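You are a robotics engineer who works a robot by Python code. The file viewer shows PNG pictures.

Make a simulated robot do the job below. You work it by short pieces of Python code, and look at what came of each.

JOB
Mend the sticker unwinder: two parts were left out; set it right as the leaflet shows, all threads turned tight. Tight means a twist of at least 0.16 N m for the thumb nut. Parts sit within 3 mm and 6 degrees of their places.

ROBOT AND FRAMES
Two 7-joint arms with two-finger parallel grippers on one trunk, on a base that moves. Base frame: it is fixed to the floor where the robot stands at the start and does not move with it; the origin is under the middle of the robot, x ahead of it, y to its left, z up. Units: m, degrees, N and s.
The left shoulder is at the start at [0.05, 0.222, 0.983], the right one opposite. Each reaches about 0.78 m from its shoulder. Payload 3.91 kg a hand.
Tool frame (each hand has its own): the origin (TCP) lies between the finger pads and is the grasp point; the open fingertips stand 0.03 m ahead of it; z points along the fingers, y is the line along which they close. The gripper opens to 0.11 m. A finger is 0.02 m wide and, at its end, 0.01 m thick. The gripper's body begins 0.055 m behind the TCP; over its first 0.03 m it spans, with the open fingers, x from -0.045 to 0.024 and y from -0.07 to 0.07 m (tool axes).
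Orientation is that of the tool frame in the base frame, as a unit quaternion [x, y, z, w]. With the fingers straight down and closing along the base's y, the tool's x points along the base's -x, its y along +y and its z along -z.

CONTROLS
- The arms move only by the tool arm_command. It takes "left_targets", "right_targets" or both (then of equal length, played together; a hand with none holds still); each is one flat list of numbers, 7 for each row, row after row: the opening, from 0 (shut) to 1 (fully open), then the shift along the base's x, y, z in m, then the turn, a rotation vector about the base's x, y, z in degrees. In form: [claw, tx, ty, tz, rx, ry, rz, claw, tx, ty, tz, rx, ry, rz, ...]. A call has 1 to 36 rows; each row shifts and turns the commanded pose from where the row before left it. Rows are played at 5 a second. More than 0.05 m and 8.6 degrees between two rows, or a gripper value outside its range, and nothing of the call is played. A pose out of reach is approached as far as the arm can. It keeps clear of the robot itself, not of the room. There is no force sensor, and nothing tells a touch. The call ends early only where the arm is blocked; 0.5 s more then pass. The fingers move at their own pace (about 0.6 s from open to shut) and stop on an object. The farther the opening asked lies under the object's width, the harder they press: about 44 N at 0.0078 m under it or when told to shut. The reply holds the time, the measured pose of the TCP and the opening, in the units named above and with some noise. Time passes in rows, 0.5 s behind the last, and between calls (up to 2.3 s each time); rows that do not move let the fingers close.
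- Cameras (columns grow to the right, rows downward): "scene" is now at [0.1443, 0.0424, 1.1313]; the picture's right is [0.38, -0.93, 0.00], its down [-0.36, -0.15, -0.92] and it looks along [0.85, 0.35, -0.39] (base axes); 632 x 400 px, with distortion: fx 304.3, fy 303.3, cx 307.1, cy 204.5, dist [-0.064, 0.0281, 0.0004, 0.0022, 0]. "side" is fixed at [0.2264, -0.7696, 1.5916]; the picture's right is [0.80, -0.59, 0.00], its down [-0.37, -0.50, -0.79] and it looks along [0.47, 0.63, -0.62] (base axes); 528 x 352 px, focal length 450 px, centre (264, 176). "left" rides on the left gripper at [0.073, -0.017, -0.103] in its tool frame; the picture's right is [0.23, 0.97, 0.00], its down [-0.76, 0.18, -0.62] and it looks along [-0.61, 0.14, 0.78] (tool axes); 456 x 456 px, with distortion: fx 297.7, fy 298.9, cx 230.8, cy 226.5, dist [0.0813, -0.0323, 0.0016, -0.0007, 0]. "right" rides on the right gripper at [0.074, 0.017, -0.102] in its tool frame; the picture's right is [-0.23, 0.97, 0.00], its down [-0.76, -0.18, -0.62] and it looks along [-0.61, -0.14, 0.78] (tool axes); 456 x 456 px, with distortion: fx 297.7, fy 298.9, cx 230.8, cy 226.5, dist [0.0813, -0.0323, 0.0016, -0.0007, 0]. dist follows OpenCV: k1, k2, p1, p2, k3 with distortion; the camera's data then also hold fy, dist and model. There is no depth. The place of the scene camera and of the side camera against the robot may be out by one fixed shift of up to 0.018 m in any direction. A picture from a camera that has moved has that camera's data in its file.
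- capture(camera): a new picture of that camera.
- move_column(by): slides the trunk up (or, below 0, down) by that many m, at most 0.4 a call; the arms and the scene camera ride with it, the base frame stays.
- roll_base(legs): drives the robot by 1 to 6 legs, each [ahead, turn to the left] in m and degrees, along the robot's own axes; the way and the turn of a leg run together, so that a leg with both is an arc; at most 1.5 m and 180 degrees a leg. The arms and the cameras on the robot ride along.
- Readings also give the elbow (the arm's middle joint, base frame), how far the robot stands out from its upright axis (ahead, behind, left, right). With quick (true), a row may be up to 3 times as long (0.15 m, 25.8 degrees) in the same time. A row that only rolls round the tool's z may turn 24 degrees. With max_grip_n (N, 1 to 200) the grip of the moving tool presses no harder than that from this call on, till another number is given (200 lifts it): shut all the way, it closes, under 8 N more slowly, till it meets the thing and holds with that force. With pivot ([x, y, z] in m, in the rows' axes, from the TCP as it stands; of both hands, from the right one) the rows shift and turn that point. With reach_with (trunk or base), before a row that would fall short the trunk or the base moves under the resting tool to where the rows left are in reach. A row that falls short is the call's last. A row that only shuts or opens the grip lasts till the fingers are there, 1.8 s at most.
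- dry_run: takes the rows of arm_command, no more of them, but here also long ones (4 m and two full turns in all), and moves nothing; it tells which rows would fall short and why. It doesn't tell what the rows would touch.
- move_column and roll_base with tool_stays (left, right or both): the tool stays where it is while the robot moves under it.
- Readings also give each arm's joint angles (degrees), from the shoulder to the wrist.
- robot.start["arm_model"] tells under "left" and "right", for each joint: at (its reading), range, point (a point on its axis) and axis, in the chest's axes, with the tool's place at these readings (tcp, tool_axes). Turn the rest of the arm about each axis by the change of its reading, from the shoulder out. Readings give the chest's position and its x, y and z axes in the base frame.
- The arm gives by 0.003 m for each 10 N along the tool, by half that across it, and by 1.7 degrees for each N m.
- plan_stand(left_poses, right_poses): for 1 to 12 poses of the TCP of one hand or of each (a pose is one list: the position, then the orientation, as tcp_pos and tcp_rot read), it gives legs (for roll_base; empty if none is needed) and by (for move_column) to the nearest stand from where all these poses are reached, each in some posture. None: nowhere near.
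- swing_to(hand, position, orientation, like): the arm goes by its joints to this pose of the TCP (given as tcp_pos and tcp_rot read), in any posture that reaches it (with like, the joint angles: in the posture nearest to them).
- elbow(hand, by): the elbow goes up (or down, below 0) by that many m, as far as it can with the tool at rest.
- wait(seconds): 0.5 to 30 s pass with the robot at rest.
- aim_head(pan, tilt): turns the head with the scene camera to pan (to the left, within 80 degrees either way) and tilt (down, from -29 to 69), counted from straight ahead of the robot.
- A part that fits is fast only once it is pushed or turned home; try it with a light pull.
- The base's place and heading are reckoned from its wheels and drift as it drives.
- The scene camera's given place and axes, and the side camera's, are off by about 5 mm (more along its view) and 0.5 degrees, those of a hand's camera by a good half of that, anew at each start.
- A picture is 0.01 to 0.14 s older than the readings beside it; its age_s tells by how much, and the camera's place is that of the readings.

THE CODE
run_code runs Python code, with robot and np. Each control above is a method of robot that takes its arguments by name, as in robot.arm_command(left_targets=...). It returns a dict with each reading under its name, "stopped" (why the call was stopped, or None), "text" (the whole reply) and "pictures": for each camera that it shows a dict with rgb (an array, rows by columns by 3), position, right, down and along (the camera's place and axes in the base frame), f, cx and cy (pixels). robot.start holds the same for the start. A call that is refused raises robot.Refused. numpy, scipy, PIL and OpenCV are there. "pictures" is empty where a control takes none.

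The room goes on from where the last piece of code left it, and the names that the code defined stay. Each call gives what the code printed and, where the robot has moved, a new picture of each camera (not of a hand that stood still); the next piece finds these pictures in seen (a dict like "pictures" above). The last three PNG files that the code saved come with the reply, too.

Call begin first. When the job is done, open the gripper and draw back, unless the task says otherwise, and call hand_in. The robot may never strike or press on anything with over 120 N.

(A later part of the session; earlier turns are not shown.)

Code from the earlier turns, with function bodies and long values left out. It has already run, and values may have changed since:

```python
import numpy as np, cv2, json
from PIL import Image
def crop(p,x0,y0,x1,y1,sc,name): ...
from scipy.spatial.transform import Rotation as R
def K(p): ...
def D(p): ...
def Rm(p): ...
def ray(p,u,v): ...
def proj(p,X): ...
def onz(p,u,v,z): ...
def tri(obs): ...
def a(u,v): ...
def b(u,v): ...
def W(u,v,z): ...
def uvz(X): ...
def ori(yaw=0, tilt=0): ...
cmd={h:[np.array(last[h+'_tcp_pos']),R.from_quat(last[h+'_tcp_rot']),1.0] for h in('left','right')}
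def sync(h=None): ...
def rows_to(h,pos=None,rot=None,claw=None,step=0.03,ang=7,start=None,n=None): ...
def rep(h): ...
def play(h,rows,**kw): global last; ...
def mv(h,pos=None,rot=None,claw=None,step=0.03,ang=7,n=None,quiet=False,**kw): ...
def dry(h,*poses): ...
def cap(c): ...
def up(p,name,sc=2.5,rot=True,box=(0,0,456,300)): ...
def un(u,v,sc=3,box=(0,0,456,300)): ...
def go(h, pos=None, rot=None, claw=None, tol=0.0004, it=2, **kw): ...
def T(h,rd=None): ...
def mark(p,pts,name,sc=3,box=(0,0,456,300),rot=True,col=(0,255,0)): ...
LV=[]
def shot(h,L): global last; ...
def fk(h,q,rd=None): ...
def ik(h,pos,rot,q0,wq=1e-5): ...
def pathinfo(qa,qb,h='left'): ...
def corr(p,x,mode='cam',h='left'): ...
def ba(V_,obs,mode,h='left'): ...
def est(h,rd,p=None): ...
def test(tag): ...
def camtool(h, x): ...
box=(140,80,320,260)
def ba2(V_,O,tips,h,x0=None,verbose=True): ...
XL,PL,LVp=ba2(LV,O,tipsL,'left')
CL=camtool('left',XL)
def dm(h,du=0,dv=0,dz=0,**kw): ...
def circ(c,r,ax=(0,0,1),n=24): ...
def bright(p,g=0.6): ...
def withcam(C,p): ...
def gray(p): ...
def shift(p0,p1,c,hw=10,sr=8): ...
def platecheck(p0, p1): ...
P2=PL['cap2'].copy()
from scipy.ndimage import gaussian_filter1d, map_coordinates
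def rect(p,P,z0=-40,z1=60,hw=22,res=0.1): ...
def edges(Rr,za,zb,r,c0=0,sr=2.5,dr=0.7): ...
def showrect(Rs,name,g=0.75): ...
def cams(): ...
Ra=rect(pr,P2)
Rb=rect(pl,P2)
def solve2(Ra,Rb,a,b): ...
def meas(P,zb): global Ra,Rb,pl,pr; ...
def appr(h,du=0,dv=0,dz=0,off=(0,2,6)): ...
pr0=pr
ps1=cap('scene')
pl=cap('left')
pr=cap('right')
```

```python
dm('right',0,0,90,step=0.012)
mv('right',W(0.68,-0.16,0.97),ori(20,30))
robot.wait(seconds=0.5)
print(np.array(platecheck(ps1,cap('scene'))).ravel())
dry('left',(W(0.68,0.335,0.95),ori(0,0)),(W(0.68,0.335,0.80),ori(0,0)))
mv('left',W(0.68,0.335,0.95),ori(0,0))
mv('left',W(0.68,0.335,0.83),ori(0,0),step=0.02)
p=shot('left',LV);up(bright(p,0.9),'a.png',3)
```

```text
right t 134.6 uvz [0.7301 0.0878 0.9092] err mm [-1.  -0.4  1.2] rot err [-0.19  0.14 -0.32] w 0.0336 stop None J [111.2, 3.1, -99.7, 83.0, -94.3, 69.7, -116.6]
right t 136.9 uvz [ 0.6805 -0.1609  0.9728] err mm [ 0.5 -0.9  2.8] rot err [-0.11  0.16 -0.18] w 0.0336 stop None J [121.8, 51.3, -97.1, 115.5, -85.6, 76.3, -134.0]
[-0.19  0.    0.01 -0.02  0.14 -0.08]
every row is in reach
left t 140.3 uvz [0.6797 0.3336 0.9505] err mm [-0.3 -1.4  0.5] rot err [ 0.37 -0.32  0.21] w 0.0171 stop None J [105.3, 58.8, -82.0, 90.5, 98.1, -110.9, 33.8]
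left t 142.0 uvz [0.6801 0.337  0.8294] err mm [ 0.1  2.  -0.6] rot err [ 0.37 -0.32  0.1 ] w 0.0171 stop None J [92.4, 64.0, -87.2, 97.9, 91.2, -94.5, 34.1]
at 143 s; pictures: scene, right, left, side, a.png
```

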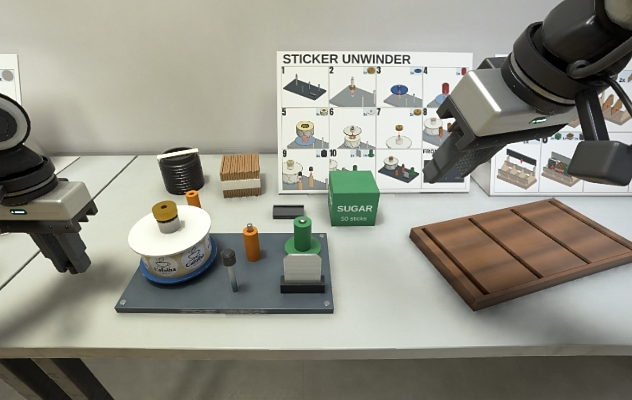

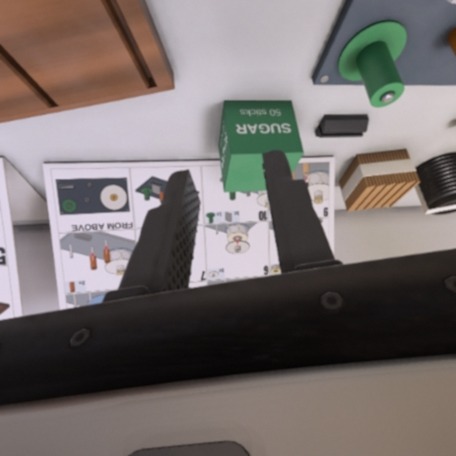

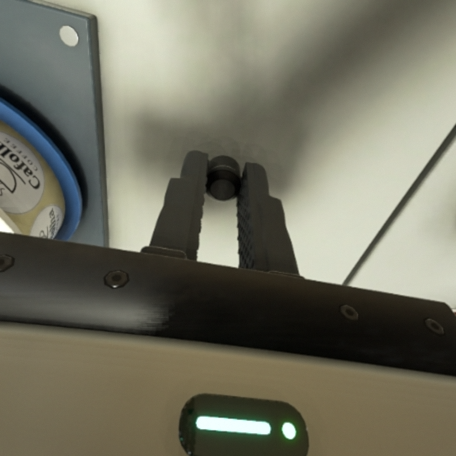

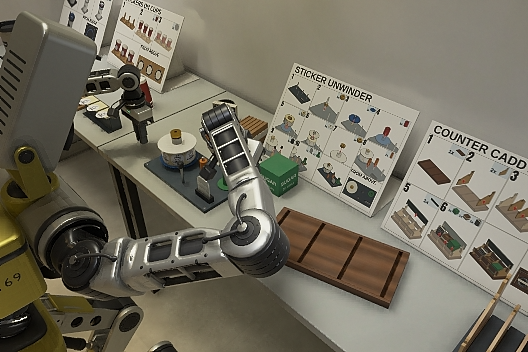

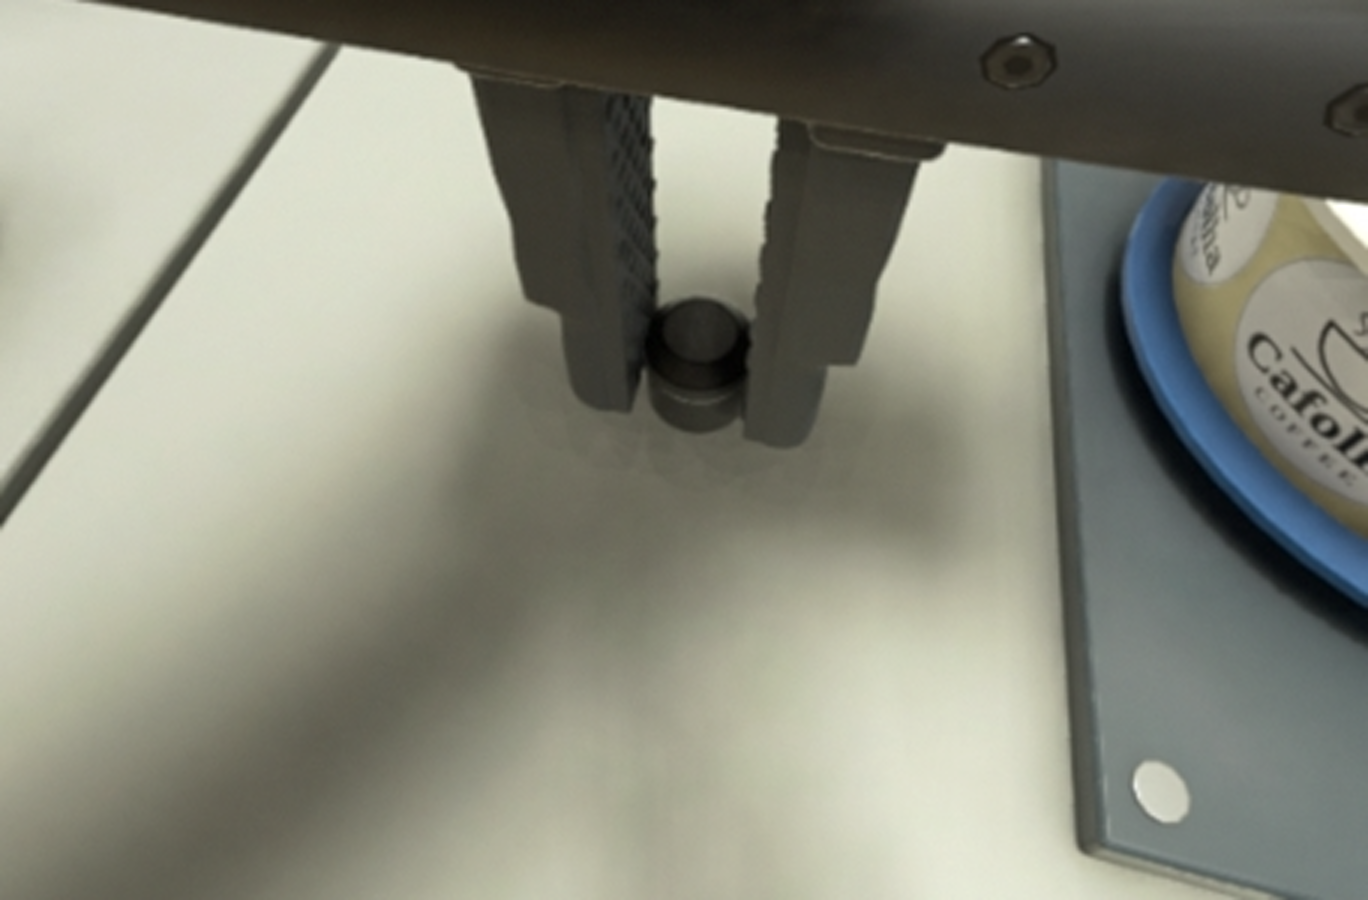

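```python
mv('left',W(0.68,0.35,0.80),ori(0,0),step=0.008)
p0=cap('left');up(p0,'a.png',2)
g=gray(p0);print(proj(corr(p0,XL,'cam'),[PL['scrNL']]))
c=proj(corr(p0,XL,'cam'),[PL['scrNL']])[0]
s0=cap('scene');ct=proj(s0,[T('left')[0]+[0,0,-0.02]])[0]
for i in range(4):
    dm('left',0,0,-1.7);p=cap('left');print(shift(p0,p,(40,120),22,14),shift(p0,p,(400,222),18,14),'cap',shift(p0,p,(222,185),12))
crop(bright(cap('scene')),20,200,140,330,7,'b.png')
```

```text
left t 144.0 uvz [0.6793 0.3488 0.8013] err mm [-0.7 -1.2  1.3] rot err [ 0.37 -0.32  0.1 ] w 0.0171 stop None J [88.9, 65.5, -88.2, 97.3, 89.2, -90.7, 32.0]
[[ 2.27484811 47.39034622]]
left t 144.5 uvz [0.6802 0.3493 0.7988] err mm [ 0.2 -0.7  0.5] rot err [ 0.37 -0.32  0.1 ] w 0.0171 stop None J [88.7, 65.5, -88.2, 97.3, 89.1, -90.5, 31.9]
[-1.91  3.57  1.  ] [ 6. -5.  1.] cap [0.02 0.03 0.99]
left t 145.0 uvz [0.6795 0.3498 0.796 ] err mm [-0.5 -0.2 -0.6] rot err [ 0.37 -0.32  0.1 ] w 0.0171 stop None J [88.3, 65.4, -88.3, 97.3, 88.8, -90.1, 31.9]
[-5.    9.21  0.99] [4.96 2.94 1.  ] cap [0.06 0.03 0.99]
left t 145.5 uvz [0.6795 0.3492 0.7941] err mm [-0.5 -0.8 -0.8] rot err [ 0.37 -0.32  0.1 ] w 0.0171 stop None J [88.2, 65.5, -88.4, 97.3, 88.8, -89.9, 31.9]
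[-5. 14.  0.] [-1.08 12.89  1.  ] cap [0.05 0.03 0.99]
left t 145.9 uvz [0.6797 0.3489 0.794 ] err mm [-0.3 -1.1  0.8] rot err [ 0.37 -0.32  0.1 ] w 0.0171 stop None J [88.1, 65.5, -88.4, 97.3, 88.7, -89.8, 31.9]
[-6. 14.  0.] [ 1.99 11.    1.  ] cap [0.09 0.03 0.99]
at 146 s; pictures: scene, left, side, a.png, b.png
```

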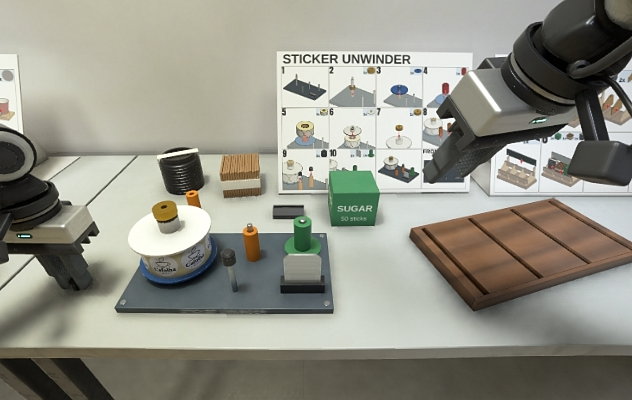

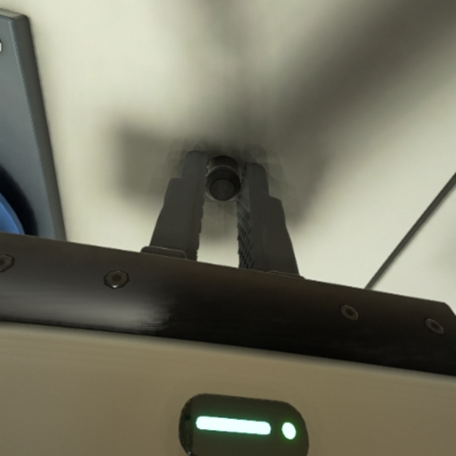

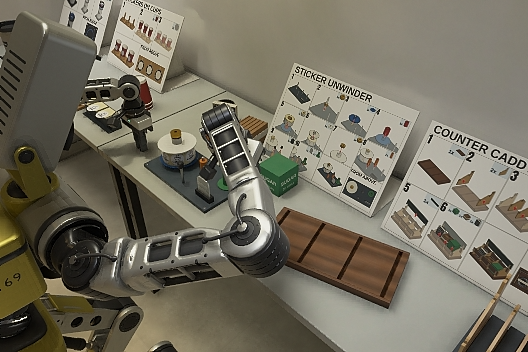

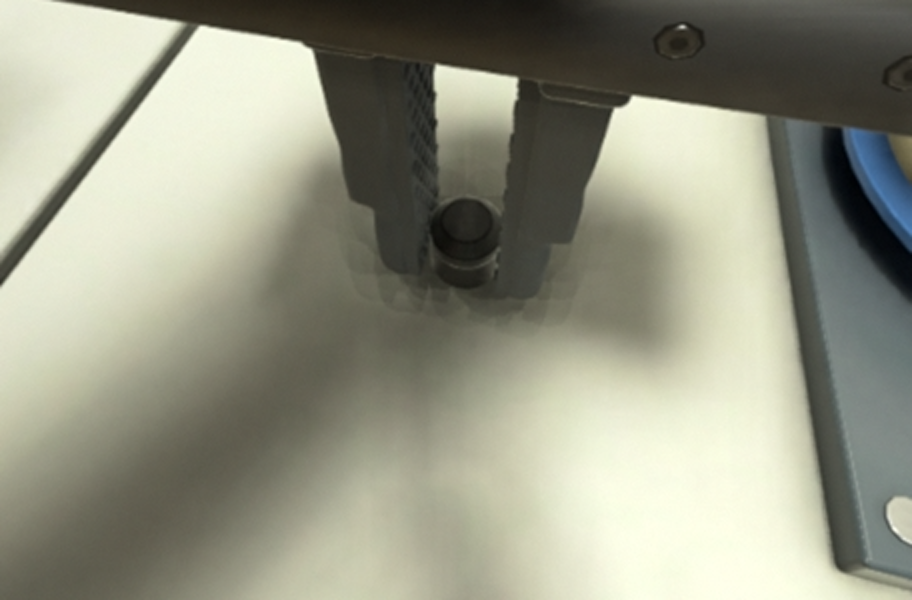

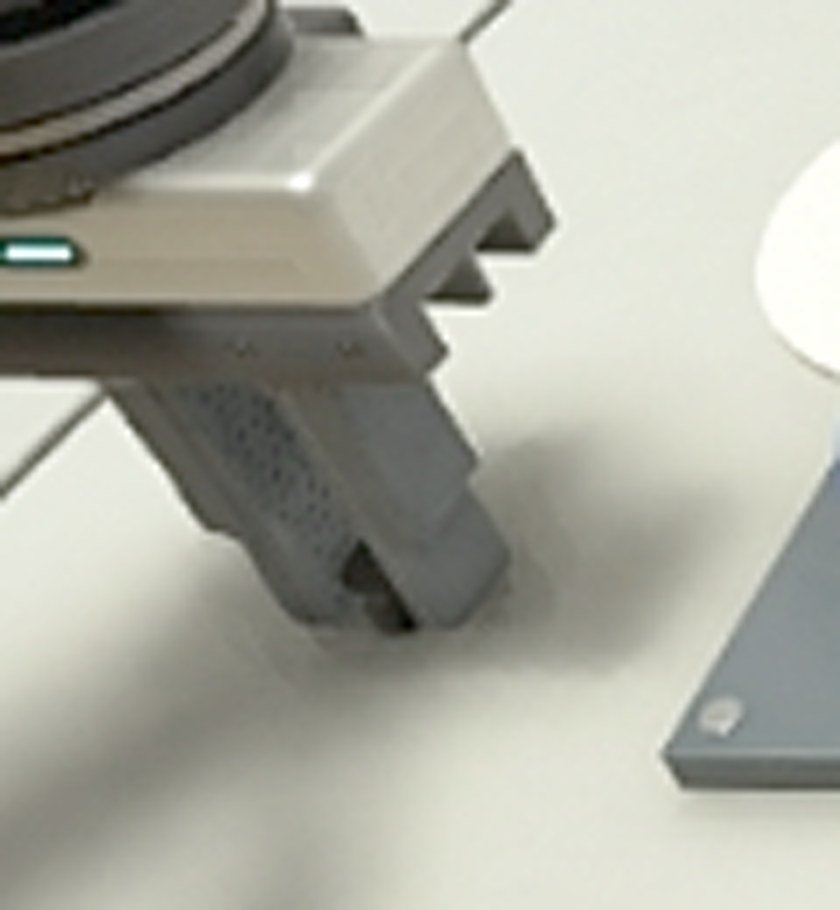

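```python
capTable=cmd['left'][0].copy()
mv('left',claw=0.28,n=1);last=robot.wait(seconds=0.5)
pcapT=cap('left');up(bright(pcapT),'c.png',5,box=box)
dm('left',0,0,30,step=0.008)
mv('left',W(0.69,0.34,0.95),ori(0,0))
NUT=PL['nut'].copy()
mv('left',NUT+W(0,0,0.065),ori(0,0),claw=0.42)
mv('left',NUT+W(0,0,0.04),ori(0,0),step=0.008)
p=shot('left',LV)
mark(bright(withcam(CL,p),0.9),circ([0,0,0.04],0.016)+circ([0,0,0.04],0.0035,n=10),'a.png',5,(120,60,340,260))
crop(bright(cap('scene'),0.9),20,150,240,320,5,'b.png')
```

```text
left t 146.5 uvz [0.6797 0.349  0.794 ] err mm [-0.3 -1.   0.8] rot err [ 0.37 -0.32  0.1 ] w 0.0311 stop None J [88.1, 65.5, -88.4, 97.3, 88.7, -89.8, 31.9]
left t 148.3 uvz [0.6791 0.3511 0.8226] err mm [-0.9  1.1 -0.6] rot err [ 0.37 -0.43  0.1 ] w 0.0311 stop None J [90.7, 65.3, -86.4, 97.1, 90.3, -93.9, 31.9]
left t 149.8 uvz [0.6905 0.3372 0.9523] err mm [ 0.5 -2.8  2.3] rot err [ 0.25 -0.33  0.1 ] w 0.0311 stop None J [107.2, 57.4, -84.6, 87.0, 98.2, -110.0, 31.5]
left t 151.2 uvz [0.7225 0.2028 0.9399] err mm [-2.   0.5 -1.9] rot err [ 0.37 -0.32  0.32] w 0.0462 stop None J [104.5, 38.3, -84.5, 83.2, 99.4, -105.6, 46.9]
left t 152.4 uvz [0.725  0.204  0.9167] err mm [ 0.5  1.7 -0.1] rot err [ 0.37 -0.43  0.1 ] w 0.0462 stop None J [101.8, 39.3, -85.0, 85.0, 97.7, -103.1, 47.1]
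at 153 s; pictures: scene, left, side, c.png, a.png, b.png
```

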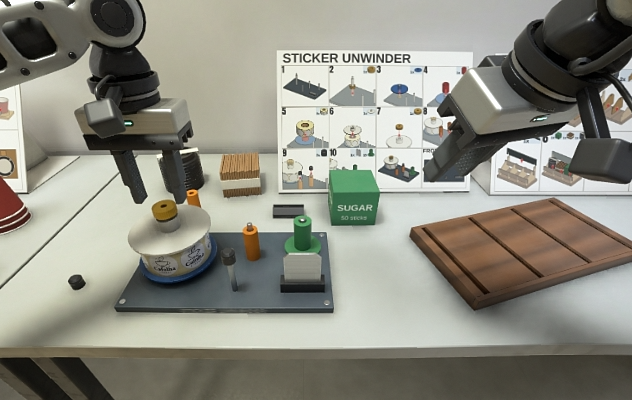

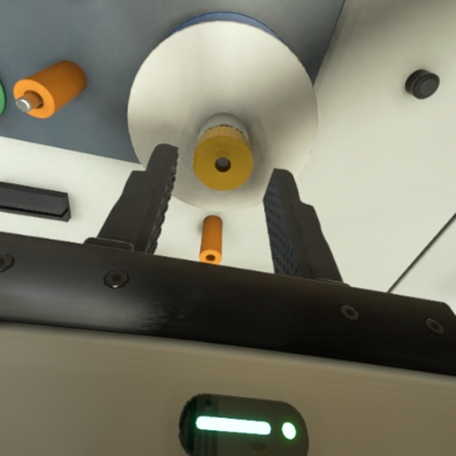

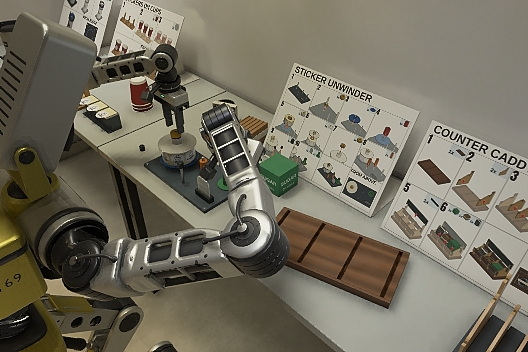

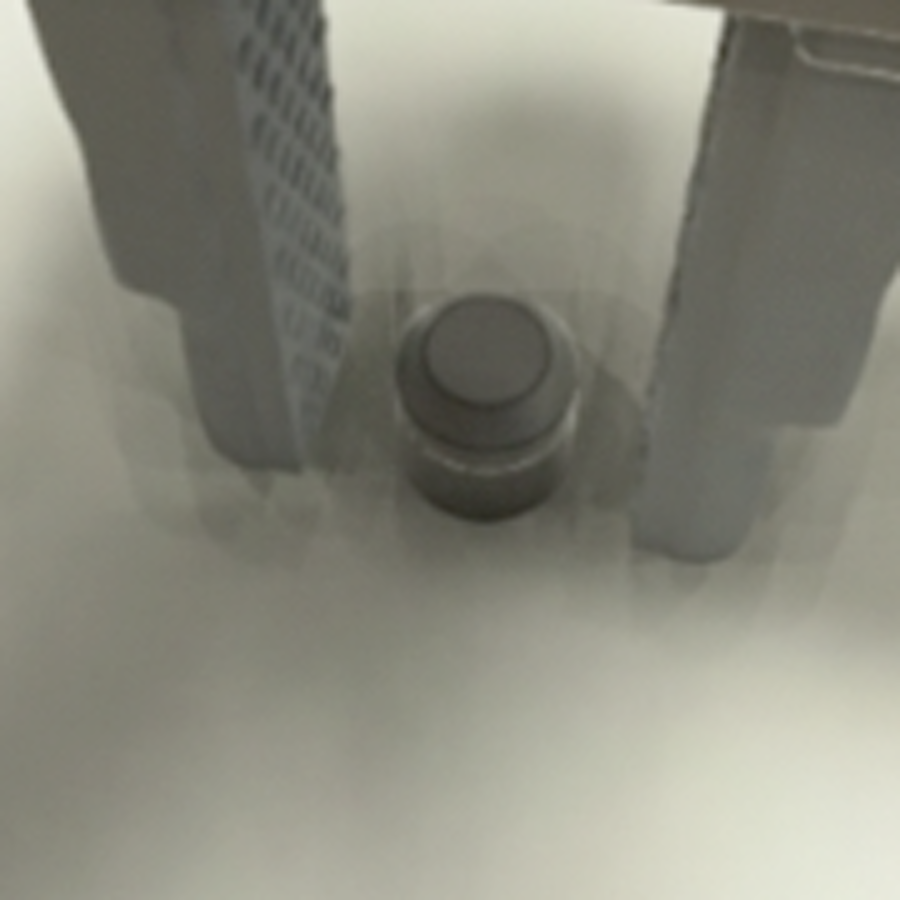

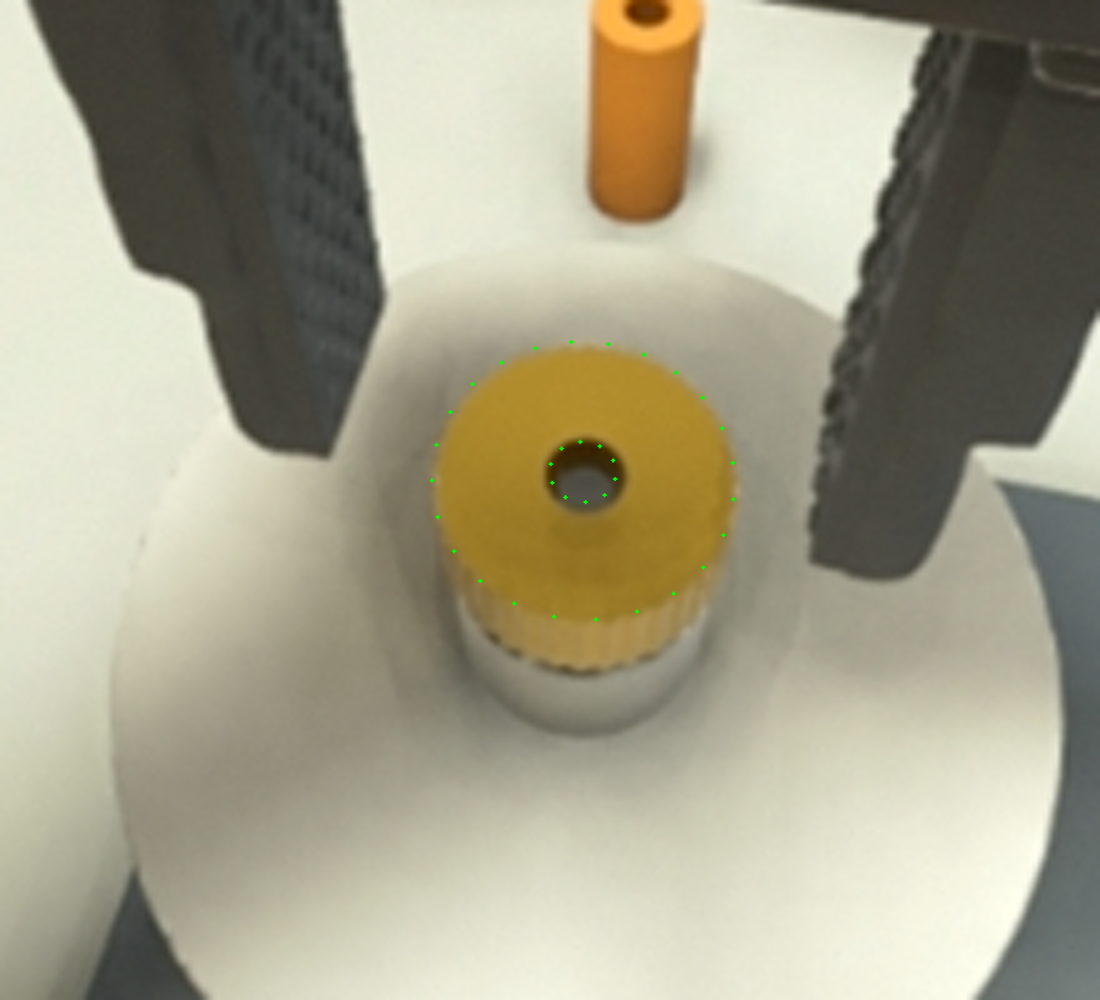

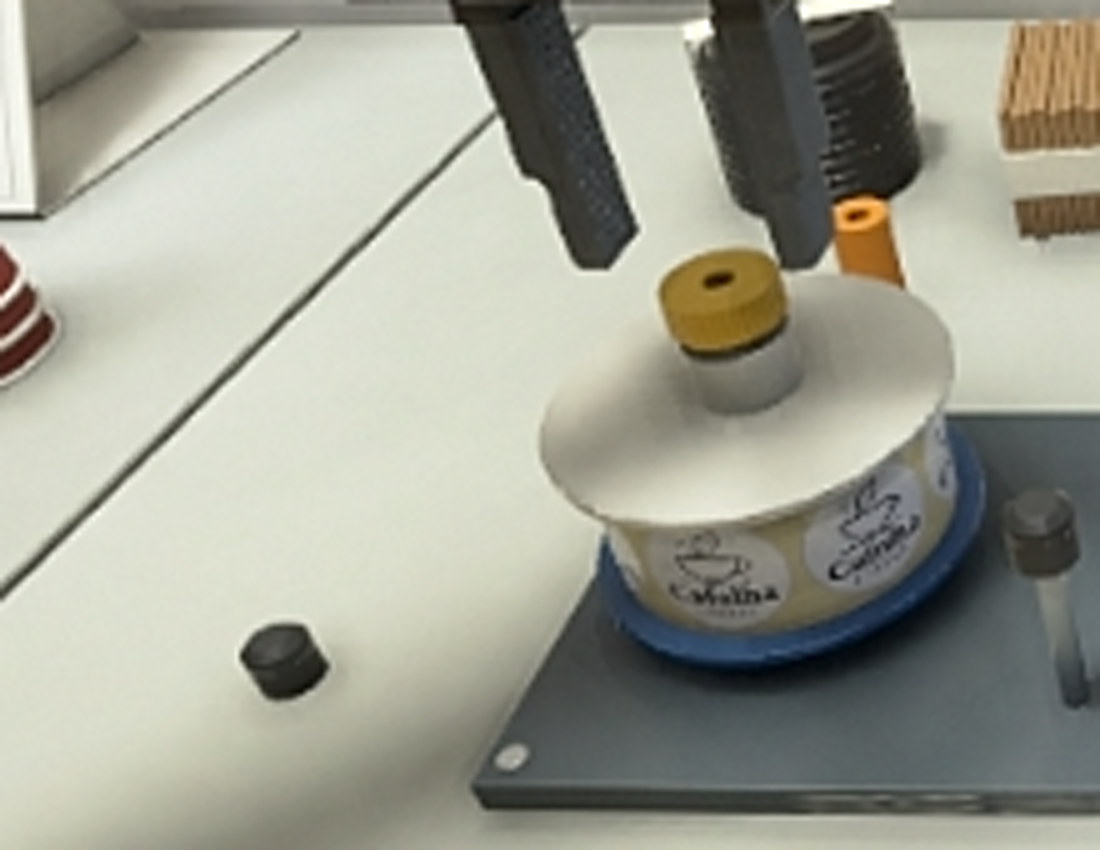

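```python
dm('left',-0.3,-0.2,-22,step=0.006,claw=0.38)
p=shot('left',[]);boxN=(160,110,290,240)
mark(bright(withcam(CL,p),0.9),circ([0,0,0.018],0.016)+circ([0,0,0.018],0.0035,n=10),'a.png',8,boxN)
crop(bright(cap('scene'),0.9),100,150,240,290,7,'b.png')
```

```text
left t 154.1 uvz [0.7231 0.2004 0.8943] err mm [-1.1 -1.7 -0.5] rot err [ 0.37 -0.43  0.1 ] w 0.0421 stop None J [100.3, 40.0, -86.8, 87.0, 97.0, -100.2, 47.9]
at 155 s; pictures: scene, left, side, a.png, b.png
```

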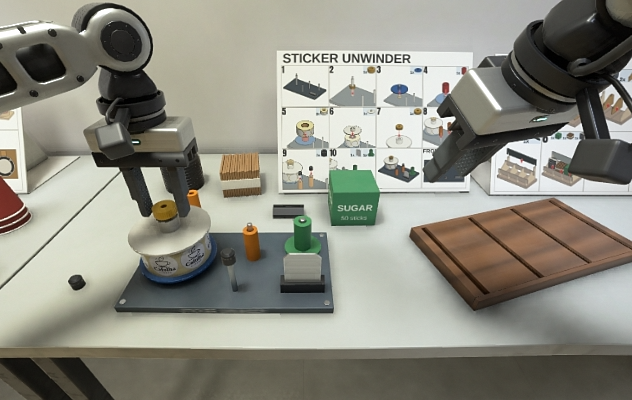

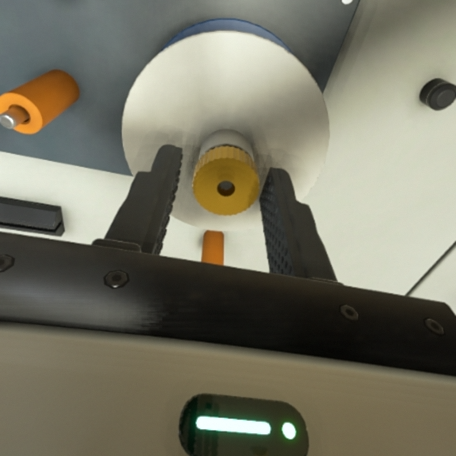

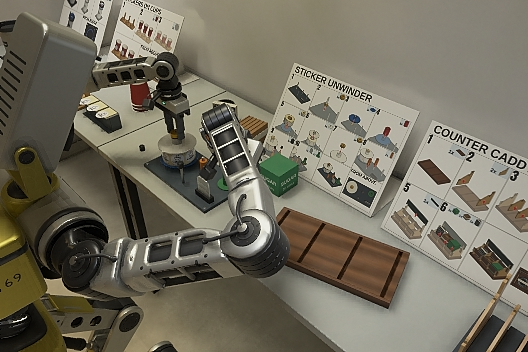

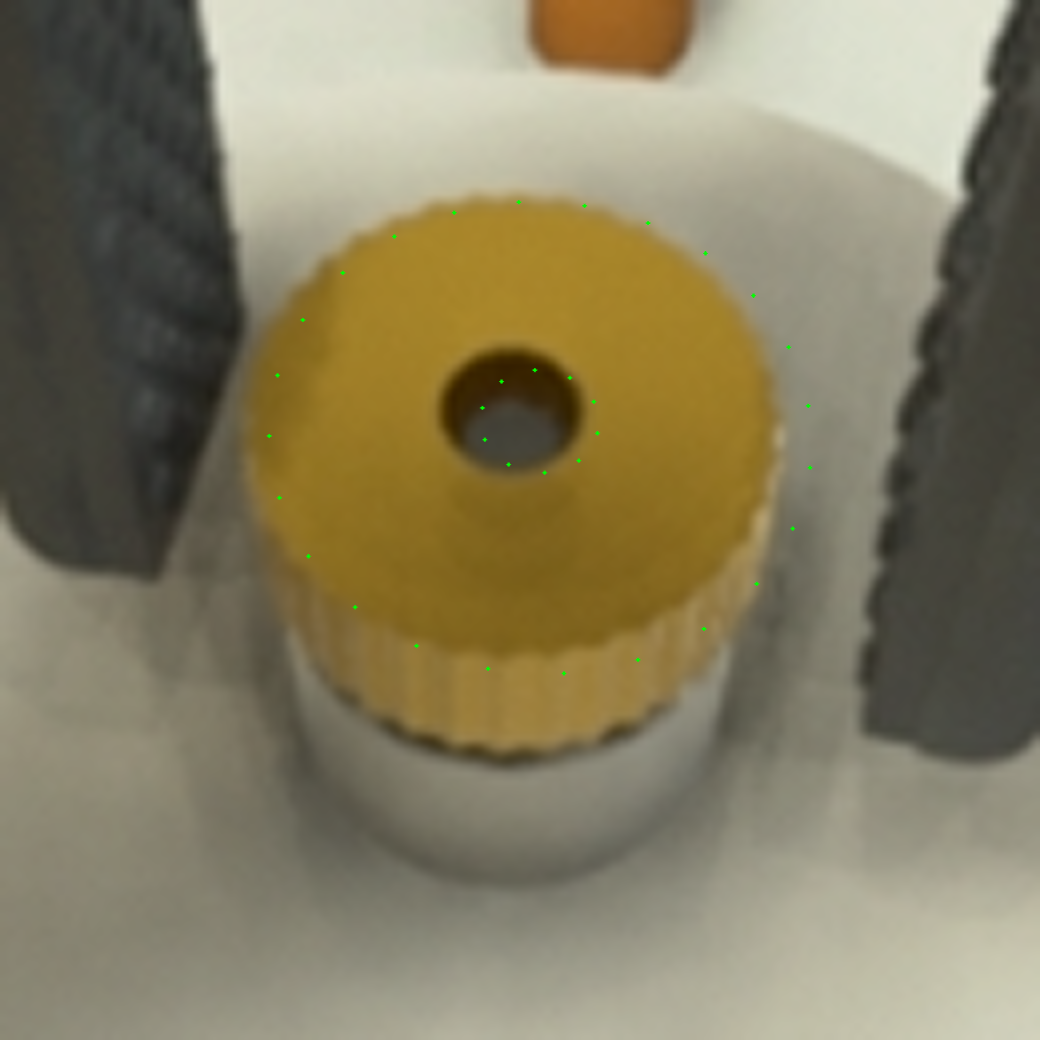

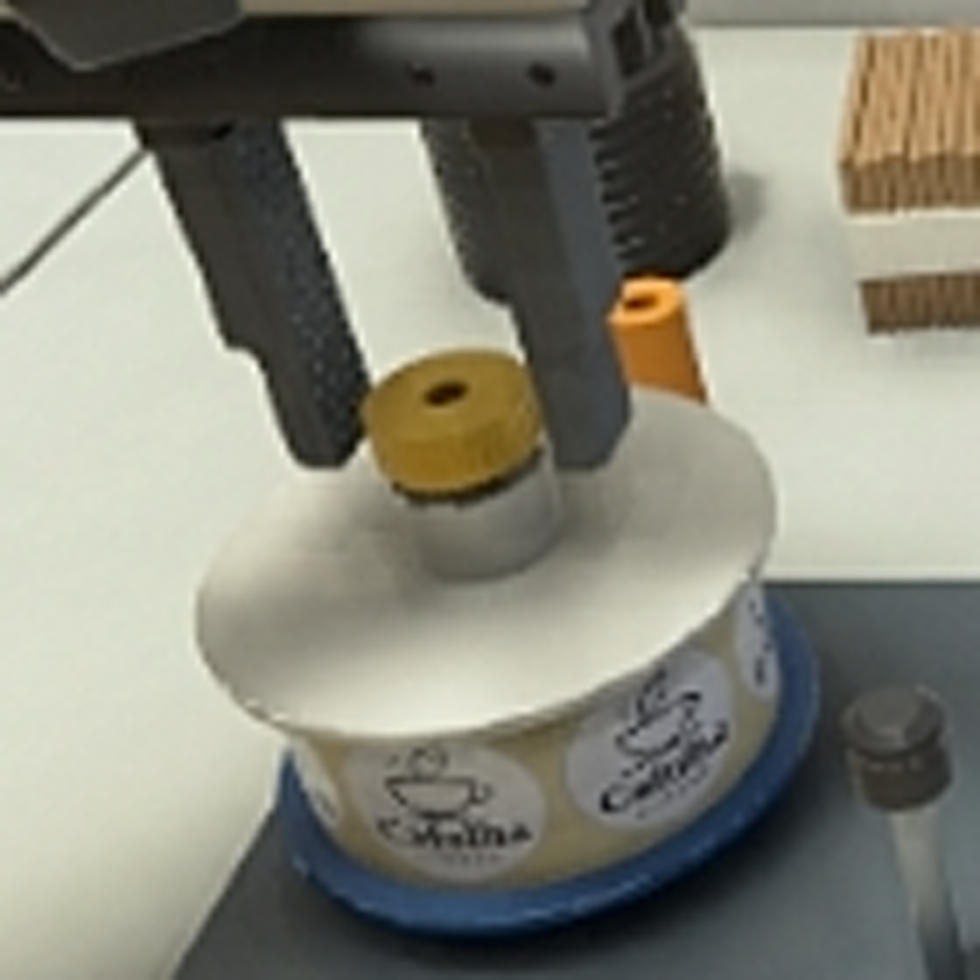

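```python
def nutc(p,z=0.018):
    # centre of the nut's top face from its yellow outline (far half + sides), in tool x,y
    c=withcam(CL,p);im=np.asarray(p['rgb'],float);Y=(im[...,0]+im[...,1])/2
    best=None;th=np.linspace(0,2*np.pi,40,endpoint=False)
    def cost(x):
        a=proj(c,np.c_[x[0]+0.0034*np.cos(th),x[1]+0.0034*np.sin(th),np.full(40,z)]);b=proj(c,np.c_[x[0]+0.005*np.cos(th),x[1]+0.005*np.sin(th),np.full(40,z)])
        ch=im[...,0]-im[...,2]
        return (map_coordinates(ch,[a[:,1],a[:,0]],order=1)-map_coordinates(ch,[b[:,1],b[:,0]],order=1)).mean()
    from scipy.optimize import minimize
    g=[(cost([x,y]),x,y) for x in np.arange(-.003,.0031,.0005) for y in np.arange(-.003,.0031,.0005)];_,x,y=min(g)
    return minimize(cost,[x,y],method='Nelder-Mead',options=dict(xatol=1e-5,initial_simplex=[[x,y],[x+3e-4,y],[x,y+3e-4]])).x
def knurl(p,z=0.018,N=None):
    cx,cy=nutc(p,z);c=withcam(CL,p);th=np.radians(np.arange(-52,28,0.5));zs=z+np.arange(0.002,0.011,0.0005)
    G=np.array([[cx+0.0157*np.cos(t),cy+0.0157*np.sin(t),zz] for zz in zs for t in th]);uv=proj(c,G)
    S=map_coordinates(gray(p),[uv[:,1],uv[:,0]],order=3).reshape(len(zs),-1);pr=S.mean(0);pr=(pr-gaussian_filter1d(pr,12))*np.hanning(len(th))
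    Ns=[N] if N else np.arange(24,70)
    F=[(pr*np.exp(-1j*n*th)).sum() for n in Ns];i=int(np.argmax(np.abs(F)))
    return dict(N=Ns[i],ph=round(float(np.degrees(-np.angle(F[i]))/Ns[i]),2),amp=round(abs(F[i])/len(th),2),c=(np.array([cx,cy])*1000).round(2),S=S)
k=knurl(p);print({a:b for a,b in k.items() if a!='S'})
dm('left',0.5,1.3,0.5)
p=shot('left',[]);k=knurl(p);print({a:b for a,b in k.items() if a!='S'})
Image.fromarray(cv2.resize(cv2.normalize(k['S'],None,0,255,cv2.NORM_MINMAX).astype(np.uint8),None,fx=6,fy=6)).save('a.png')
```

```text
{'N': np.int64(34), 'ph': -2.92, 'amp': np.float64(0.53), 'c': array([-0.35,  1.77])}
left t 154.9 uvz [0.7238 0.202  0.8952] err mm [-0.9 -1.4 -0.1] rot err [ 0.26 -0.44  0.1 ] w 0.0421 stop None J [100.3, 40.1, -86.7, 87.0, 97.0, -100.2, 47.8]
{'N': np.int64(35), 'ph': -2.96, 'amp': np.float64(0.58), 'c': array([-0.42,  0.74])}
at 155 s; pictures: scene, side, a.png
```

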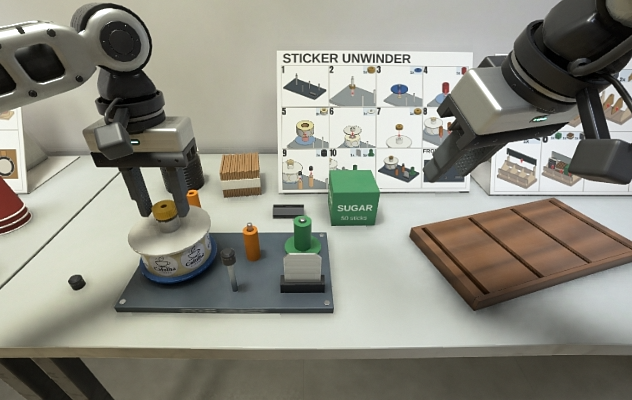

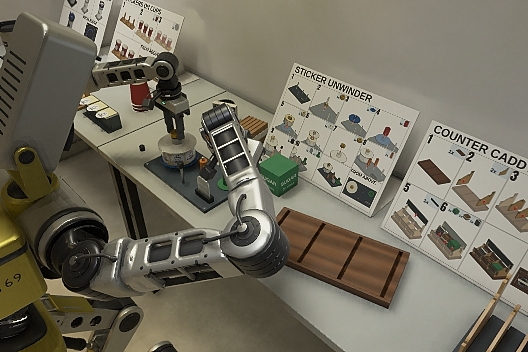

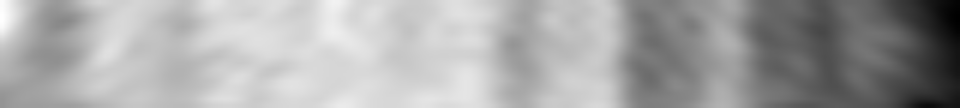

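```python
def knurl(p,z=0.018,N=36):
    cx,cy=nutc(p,z);c=withcam(CL,p);th=np.radians(np.arange(-45,20,0.5));zs=z+np.arange(-0.003,0.019,0.0005)
    G=np.array([[cx+0.0157*np.cos(t),cy+0.0157*np.sin(t),zz] for zz in zs for t in th]);uv=proj(c,G)
    S=map_coordinates(gray(p),[uv[:,1],uv[:,0]],order=3).reshape(len(zs),-1)
    Hh=(S-gaussian_filter1d(S,10,axis=1))*np.hanning(len(th));F=(Hh*np.exp(-1j*N*th)).sum(1)/len(th)
    return dict(F=F,c=(np.array([cx,cy])*1000).round(2),S=S)
def dphase(k0,k1): return round(float(np.degrees(-np.angle((k1['F']*k0['F'].conj()).sum()))/36),2)
def twist(h,deg,**kw): return mv(h,rot=R.from_euler('z',deg,degrees=True)*cmd[h][1],**kw)
dm('left',0.2,0.5,0,quiet=True)
ps2=cap('scene')
mv('left',claw=0.0,n=1,max_grip_n=8);last=robot.wait(seconds=1);rep('left')
ks=[knurl(cap('left'))];print(ks[0]['c'])
for i in range(5):
    twist('left',-2.5,n=2);ks.append(knurl(cap('left')));s1=cap('scene')
    print('   rib shift in hand',dphase(ks[-2],ks[-1]),ks[-1]['c'],'label',shift(ps2,s1,(165,265),8),'plate',np.array(platecheck(ps2,s1)).ravel())
Image.fromarray(cv2.resize(np.vstack([cv2.normalize(k['S'],None,0,255,cv2.NORM_MINMAX) for k in ks]).astype(np.uint8),None,fx=6,fy=3.5)).save('a.png')
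```

```text
left t 157.2 uvz [0.7239 0.2029 0.897 ] err mm [-1.  -1.   1.7] rot err [ 0.37 -0.43  0.1 ] w 0.0317 stop None J [100.4, 40.0, -86.7, 86.6, 97.0, -100.4, 47.5]
left t 158.2 uvz [0.7239 0.2028 0.897 ] err mm [-1.  -1.1  1.7] rot err [ 0.37 -0.43  0.1 ] w 0.0317 stop None J [100.4, 40.0, -86.7, 86.6, 97.0, -100.4, 47.5]
[ 1.46 -0.05]
left t 158.9 uvz [0.7239 0.2029 0.8969] err mm [-1.  -1.   1.6] rot err [ 0.25 -0.45  0.53] w 0.032 stop None J [100.3, 40.0, -86.5, 86.6, 96.9, -100.4, 45.4]
   rib shift in hand -2.06 [ 1.4  -0.04] label [ 0.05 -0.01  0.99] plate [ 0.05  0.01  0.08 -0.01  0.02 -0.04]
left t 159.5 uvz [0.7236 0.2029 0.8968] err mm [-1.3 -1.   1.5] rot err [ 0.23 -0.11  0.28] w 0.0318 stop None J [100.1, 40.0, -86.3, 86.5, 97.0, -100.6, 42.7]
   rib shift in hand -2.69 [ 0.97 -0.02] label [0.02 0.02 0.99] plate [-0.01  0.05  0.05  0.04  0.02 -0.02]
left t 160.1 uvz [0.7233 0.2031 0.8956] err mm [-1.6 -0.8  0.3] rot err [ 0.11 -0.23  0.49] w 0.0315 stop None J [100.0, 40.0, -86.1, 86.6, 96.9, -100.7, 40.4]
   rib shift in hand -2.22 [ 0.43 -0.01] label [ 0.06 -0.03  0.98] plate [ 0.07 -0.02  0.05  0.02  0.01 -0.04]
left t 160.8 uvz [0.7238 0.2019 0.8953] err mm [-1.1 -2.   0. ] rot err [ 0.34 -0.24  0.35] w 0.0313 stop None J [99.9, 40.0, -86.0, 86.7, 96.8, -100.9, 37.9]
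   rib shift in hand -2.73 [-0.19  0.05] label [ 0.12 -0.04  0.94] plate [ 0.07 -0.06  0.11  0.03  0.01 -0.09]
left t 161.7 uvz [0.7238 0.2031 0.8964] err mm [-1.  -0.8  1.1] rot err [ 0.22 -0.12 -0.01] w 0.0311 stop None J [99.7, 40.0, -85.8, 86.6, 96.6, -100.9, 35.0]
   rib shift in hand -2.96 [0.56 0.01] label [ 0.08 -0.03  0.97] plate [ 0.1  -0.04  0.08  0.02  0.   -0.05]
at 162 s; pictures: scene, left, side, a.png
```

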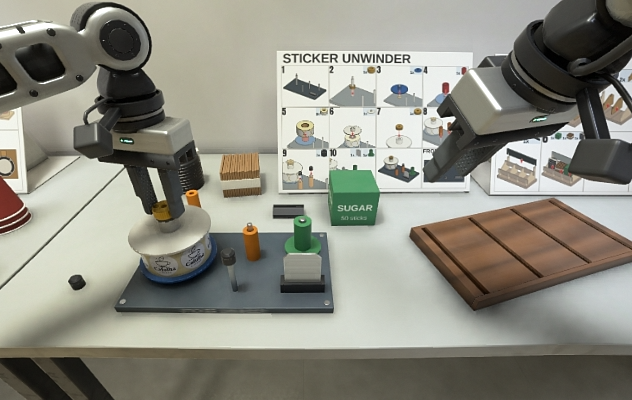

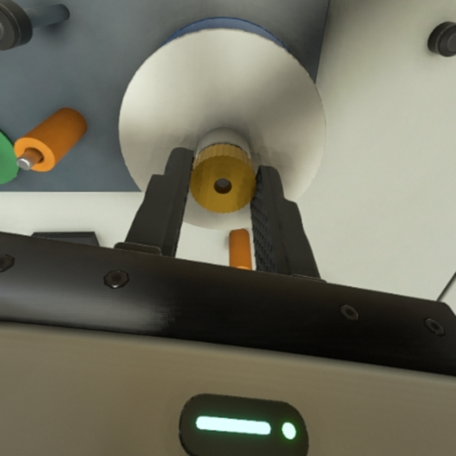

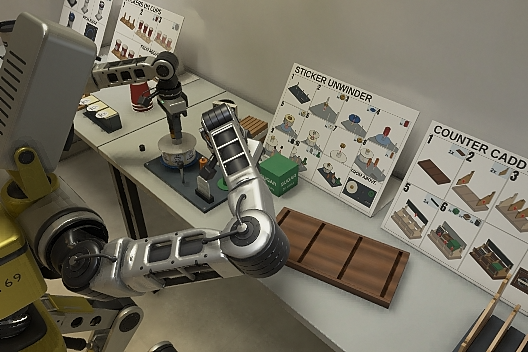

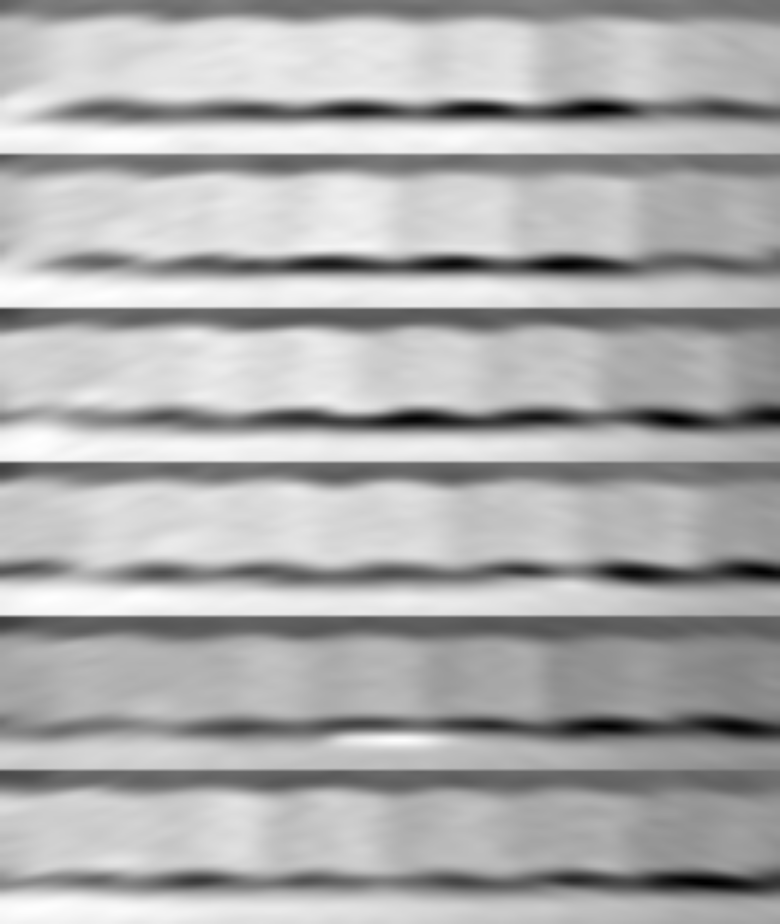

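```python
mv('left',claw=0.0,n=1,max_grip_n=14);last=robot.wait(seconds=1);rep('left')
ks=[knurl(cap('left'))];print(ks[0]['c'])
for i in range(6):
    twist('left',-2.5,n=2);ks.append(knurl(cap('left')));s1=cap('scene')
    print('   rib shift in hand',dphase(ks[-2],ks[-1]),ks[-1]['c'],'label',shift(ps2,s1,(165,265),8),'plate',np.array(platecheck(ps2,s1)).ravel())
Image.fromarray(cv2.resize(np.vstack([cv2.normalize(k['S'],None,0,255,cv2.NORM_MINMAX) for k in ks]).astype(np.uint8),None,fx=6,fy=3)).save('a.png')
```

```text
left t 162.2 uvz [0.7238 0.2031 0.8964] err mm [-1.  -0.8  1.1] rot err [ 0.23 -0.01 -0.01] w 0.0308 stop None J [99.7, 40.0, -85.7, 86.5, 96.6, -101.0, 35.0]
left t 163.2 uvz [0.7238 0.2031 0.8964] err mm [-1.  -0.8  1.1] rot err [ 0.23 -0.01 -0.01] w 0.0308 stop None J [99.7, 39.9, -85.8, 86.5, 96.6, -101.0, 35.0]
[0.61 0.03]
left t 163.9 uvz [0.7241 0.2032 0.8964] err mm [-0.8 -0.7  1.1] rot err [ 0.1  -0.24  0.53] w 0.031 stop None J [99.6, 40.1, -85.5, 86.5, 96.6, -100.9, 33.0]
   rib shift in hand -1.75 [ 0.86 -0.05] label [-0.01  0.01  0.99] plate [ 0.    0.03  0.03  0.03 -0.01 -0.03]
left t 164.6 uvz [0.7244 0.2032 0.8964] err mm [-0.5 -0.7  1.1] rot err [-0.03 -0.34  0.51] w 0.0311 stop None J [99.4, 40.0, -85.3, 86.5, 96.5, -100.9, 30.4]
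   rib shift in hand -2.5 [ 1.07 -0.03] label [ 0.04 -0.01  1.  ] plate [ 0.04 -0.01  0.06 -0.01  0.01 -0.05]
left t 165.2 uvz [0.7237 0.2033 0.8964] err mm [-1.2 -0.6  1.1] rot err [-0.04 -0.34  0.82] w 0.0309 stop None J [99.3, 40.3, -85.1, 86.9, 96.4, -100.9, 28.4]
   rib shift in hand -2.11 [0.52 0.06] label [0.03 0.01 1.  ] plate [-0.03  0.02  0.08  0.03  0.   -0.05]
left t 165.7 uvz [0.7235 0.2035 0.8964] err mm [-1.4 -0.4  1.1] rot err [-0.17 -0.44  1.02] w 0.0313 stop None J [99.2, 40.3, -84.9, 86.9, 96.3, -101.0, 26.0]
   rib shift in hand -2.34 [0.34 0.03] label [ 0.05 -0.02  0.99] plate [ 0.04  0.    0.08 -0.01  0.01 -0.06]
left t 166.4 uvz [0.7234 0.2036 0.8964] err mm [-1.5 -0.3  1.1] rot err [-0.18 -0.44  0.62] w 0.0314 stop None J [99.0, 40.4, -84.7, 86.9, 96.3, -101.0, 23.1]
   rib shift in hand -2.76 [ 0.11 -0.02] label [-0.02  0.02  0.98] plate [-0.02  0.05 -0.01  0.06 -0.01 -0.01]
left t 167.0 uvz [0.7234 0.2036 0.8964] err mm [-1.5 -0.3  1.1] rot err [-0.06 -0.34  0.69] w 0.0314 stop None J [98.9, 40.3, -84.6, 86.9, 96.1, -101.2, 20.7]
   rib shift in hand -2.46 [ 0.05 -0.  ] label [ 0.04 -0.01  0.99] plate [ 0.05  0.01  0.08 -0.02  0.02 -0.04]
at 167 s; pictures: scene, left, side, a.png
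```

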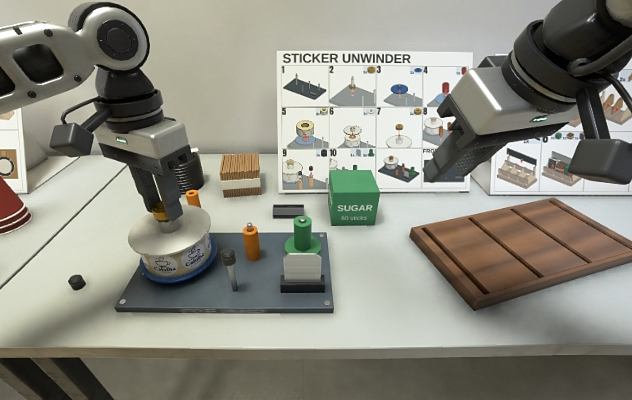

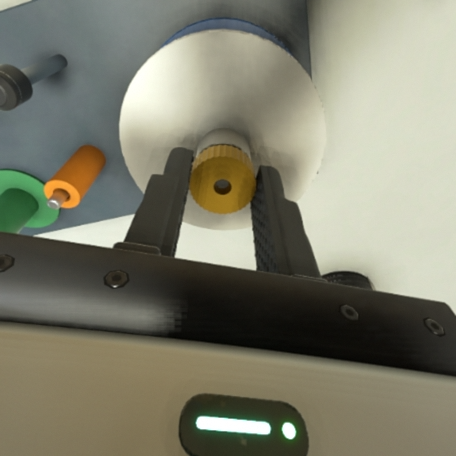

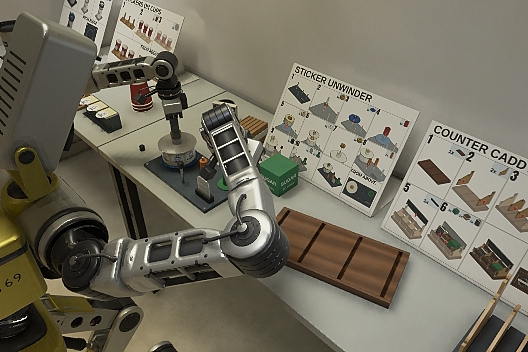

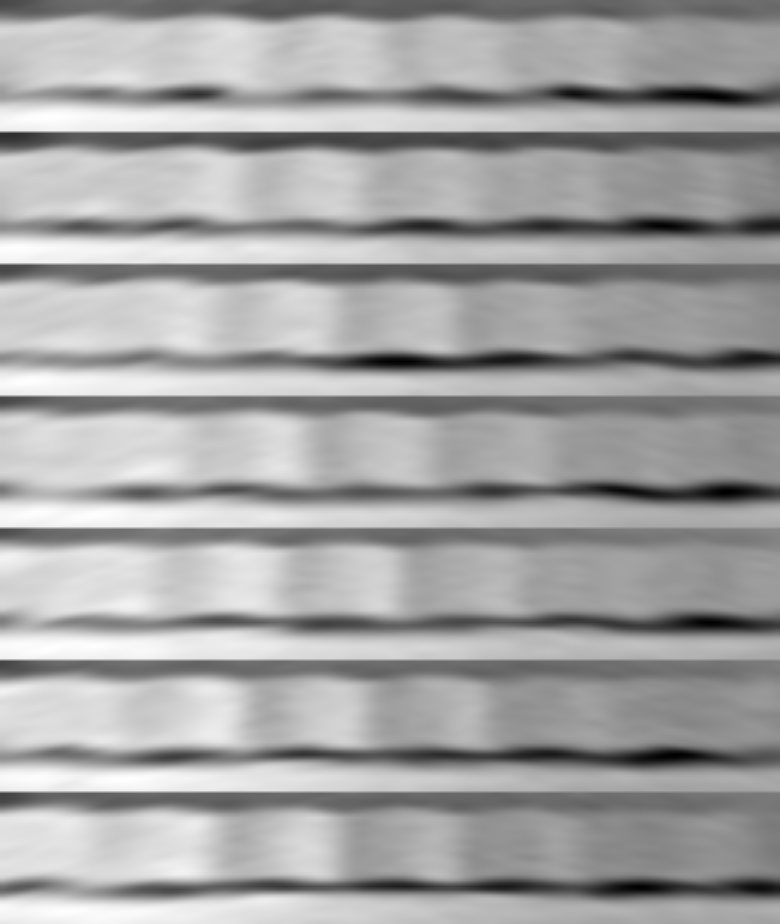

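```python
mv('left',claw=0.42,n=1);last=robot.wait(seconds=0.5);rep('left')
dm('left',0,0,50,step=0.012)
ROL=PL['rol'].copy();o1=ori(-30,15);z1=o1.apply([0,0,1])
g1=np.r_[ROL[:2],0.818]
dry('left',(np.r_[ROL[:2],0.93],o1),(g1,o1))
mv('left',np.r_[ROL[:2],0.93],o1,claw=0.38)
p=shot('left',LV);n1=len(LV)-1
mv('left',np.r_[ROL[:2],0.875],o1,step=0.015)
p=shot('left',LV)
mark(bright(corr(p,XL,'tcp'),0.9),circ(np.r_[ROL[:2],0.816],0.011)+circ(np.r_[ROL[:2],0.76],0.011),'a.png',5,(120,30,340,230))
```

```text
left t 167.6 uvz [0.7234 0.2036 0.8964] err mm [-1.5 -0.3  1.1] rot err [-0.06 -0.34  0.1 ] w 0.0468 stop None J [98.9, 40.3, -84.5, 86.9, 96.1, -101.2, 20.1]
left t 168.1 uvz [0.7234 0.2036 0.8963] err mm [-1.5 -0.3  1. ] rot err [-0.06 -0.34  0.1 ] w 0.0468 stop None J [98.9, 40.3, -84.5, 86.9, 96.1, -101.2, 20.1]
left t 169.5 uvz [0.7232 0.2049 0.9455] err mm [-1.7  1.   0.2] rot err [-0.06 -0.34 -0.01] w 0.0468 stop None J [104.3, 38.5, -83.5, 82.9, 99.4, -106.2, 19.0]
every row is in reach
left t 171.0 uvz [0.8544 0.2187 0.9309] err mm [-0.8  1.6  0.9] rot err [-0.12 -0.08  0.08] w 0.0419 stop None J [100.1, 26.8, -82.4, 50.4, 90.9, -90.1, -5.7]
left t 172.6 uvz [0.8563 0.2165 0.8761] err mm [ 1.1 -0.5  1.1] rot err [-0.12 -0.08  0.08] w 0.0419 stop None J [94.2, 29.1, -82.5, 55.3, 88.5, -84.8, -3.6]
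at 173 s; pictures: scene, left, side, a.png
```

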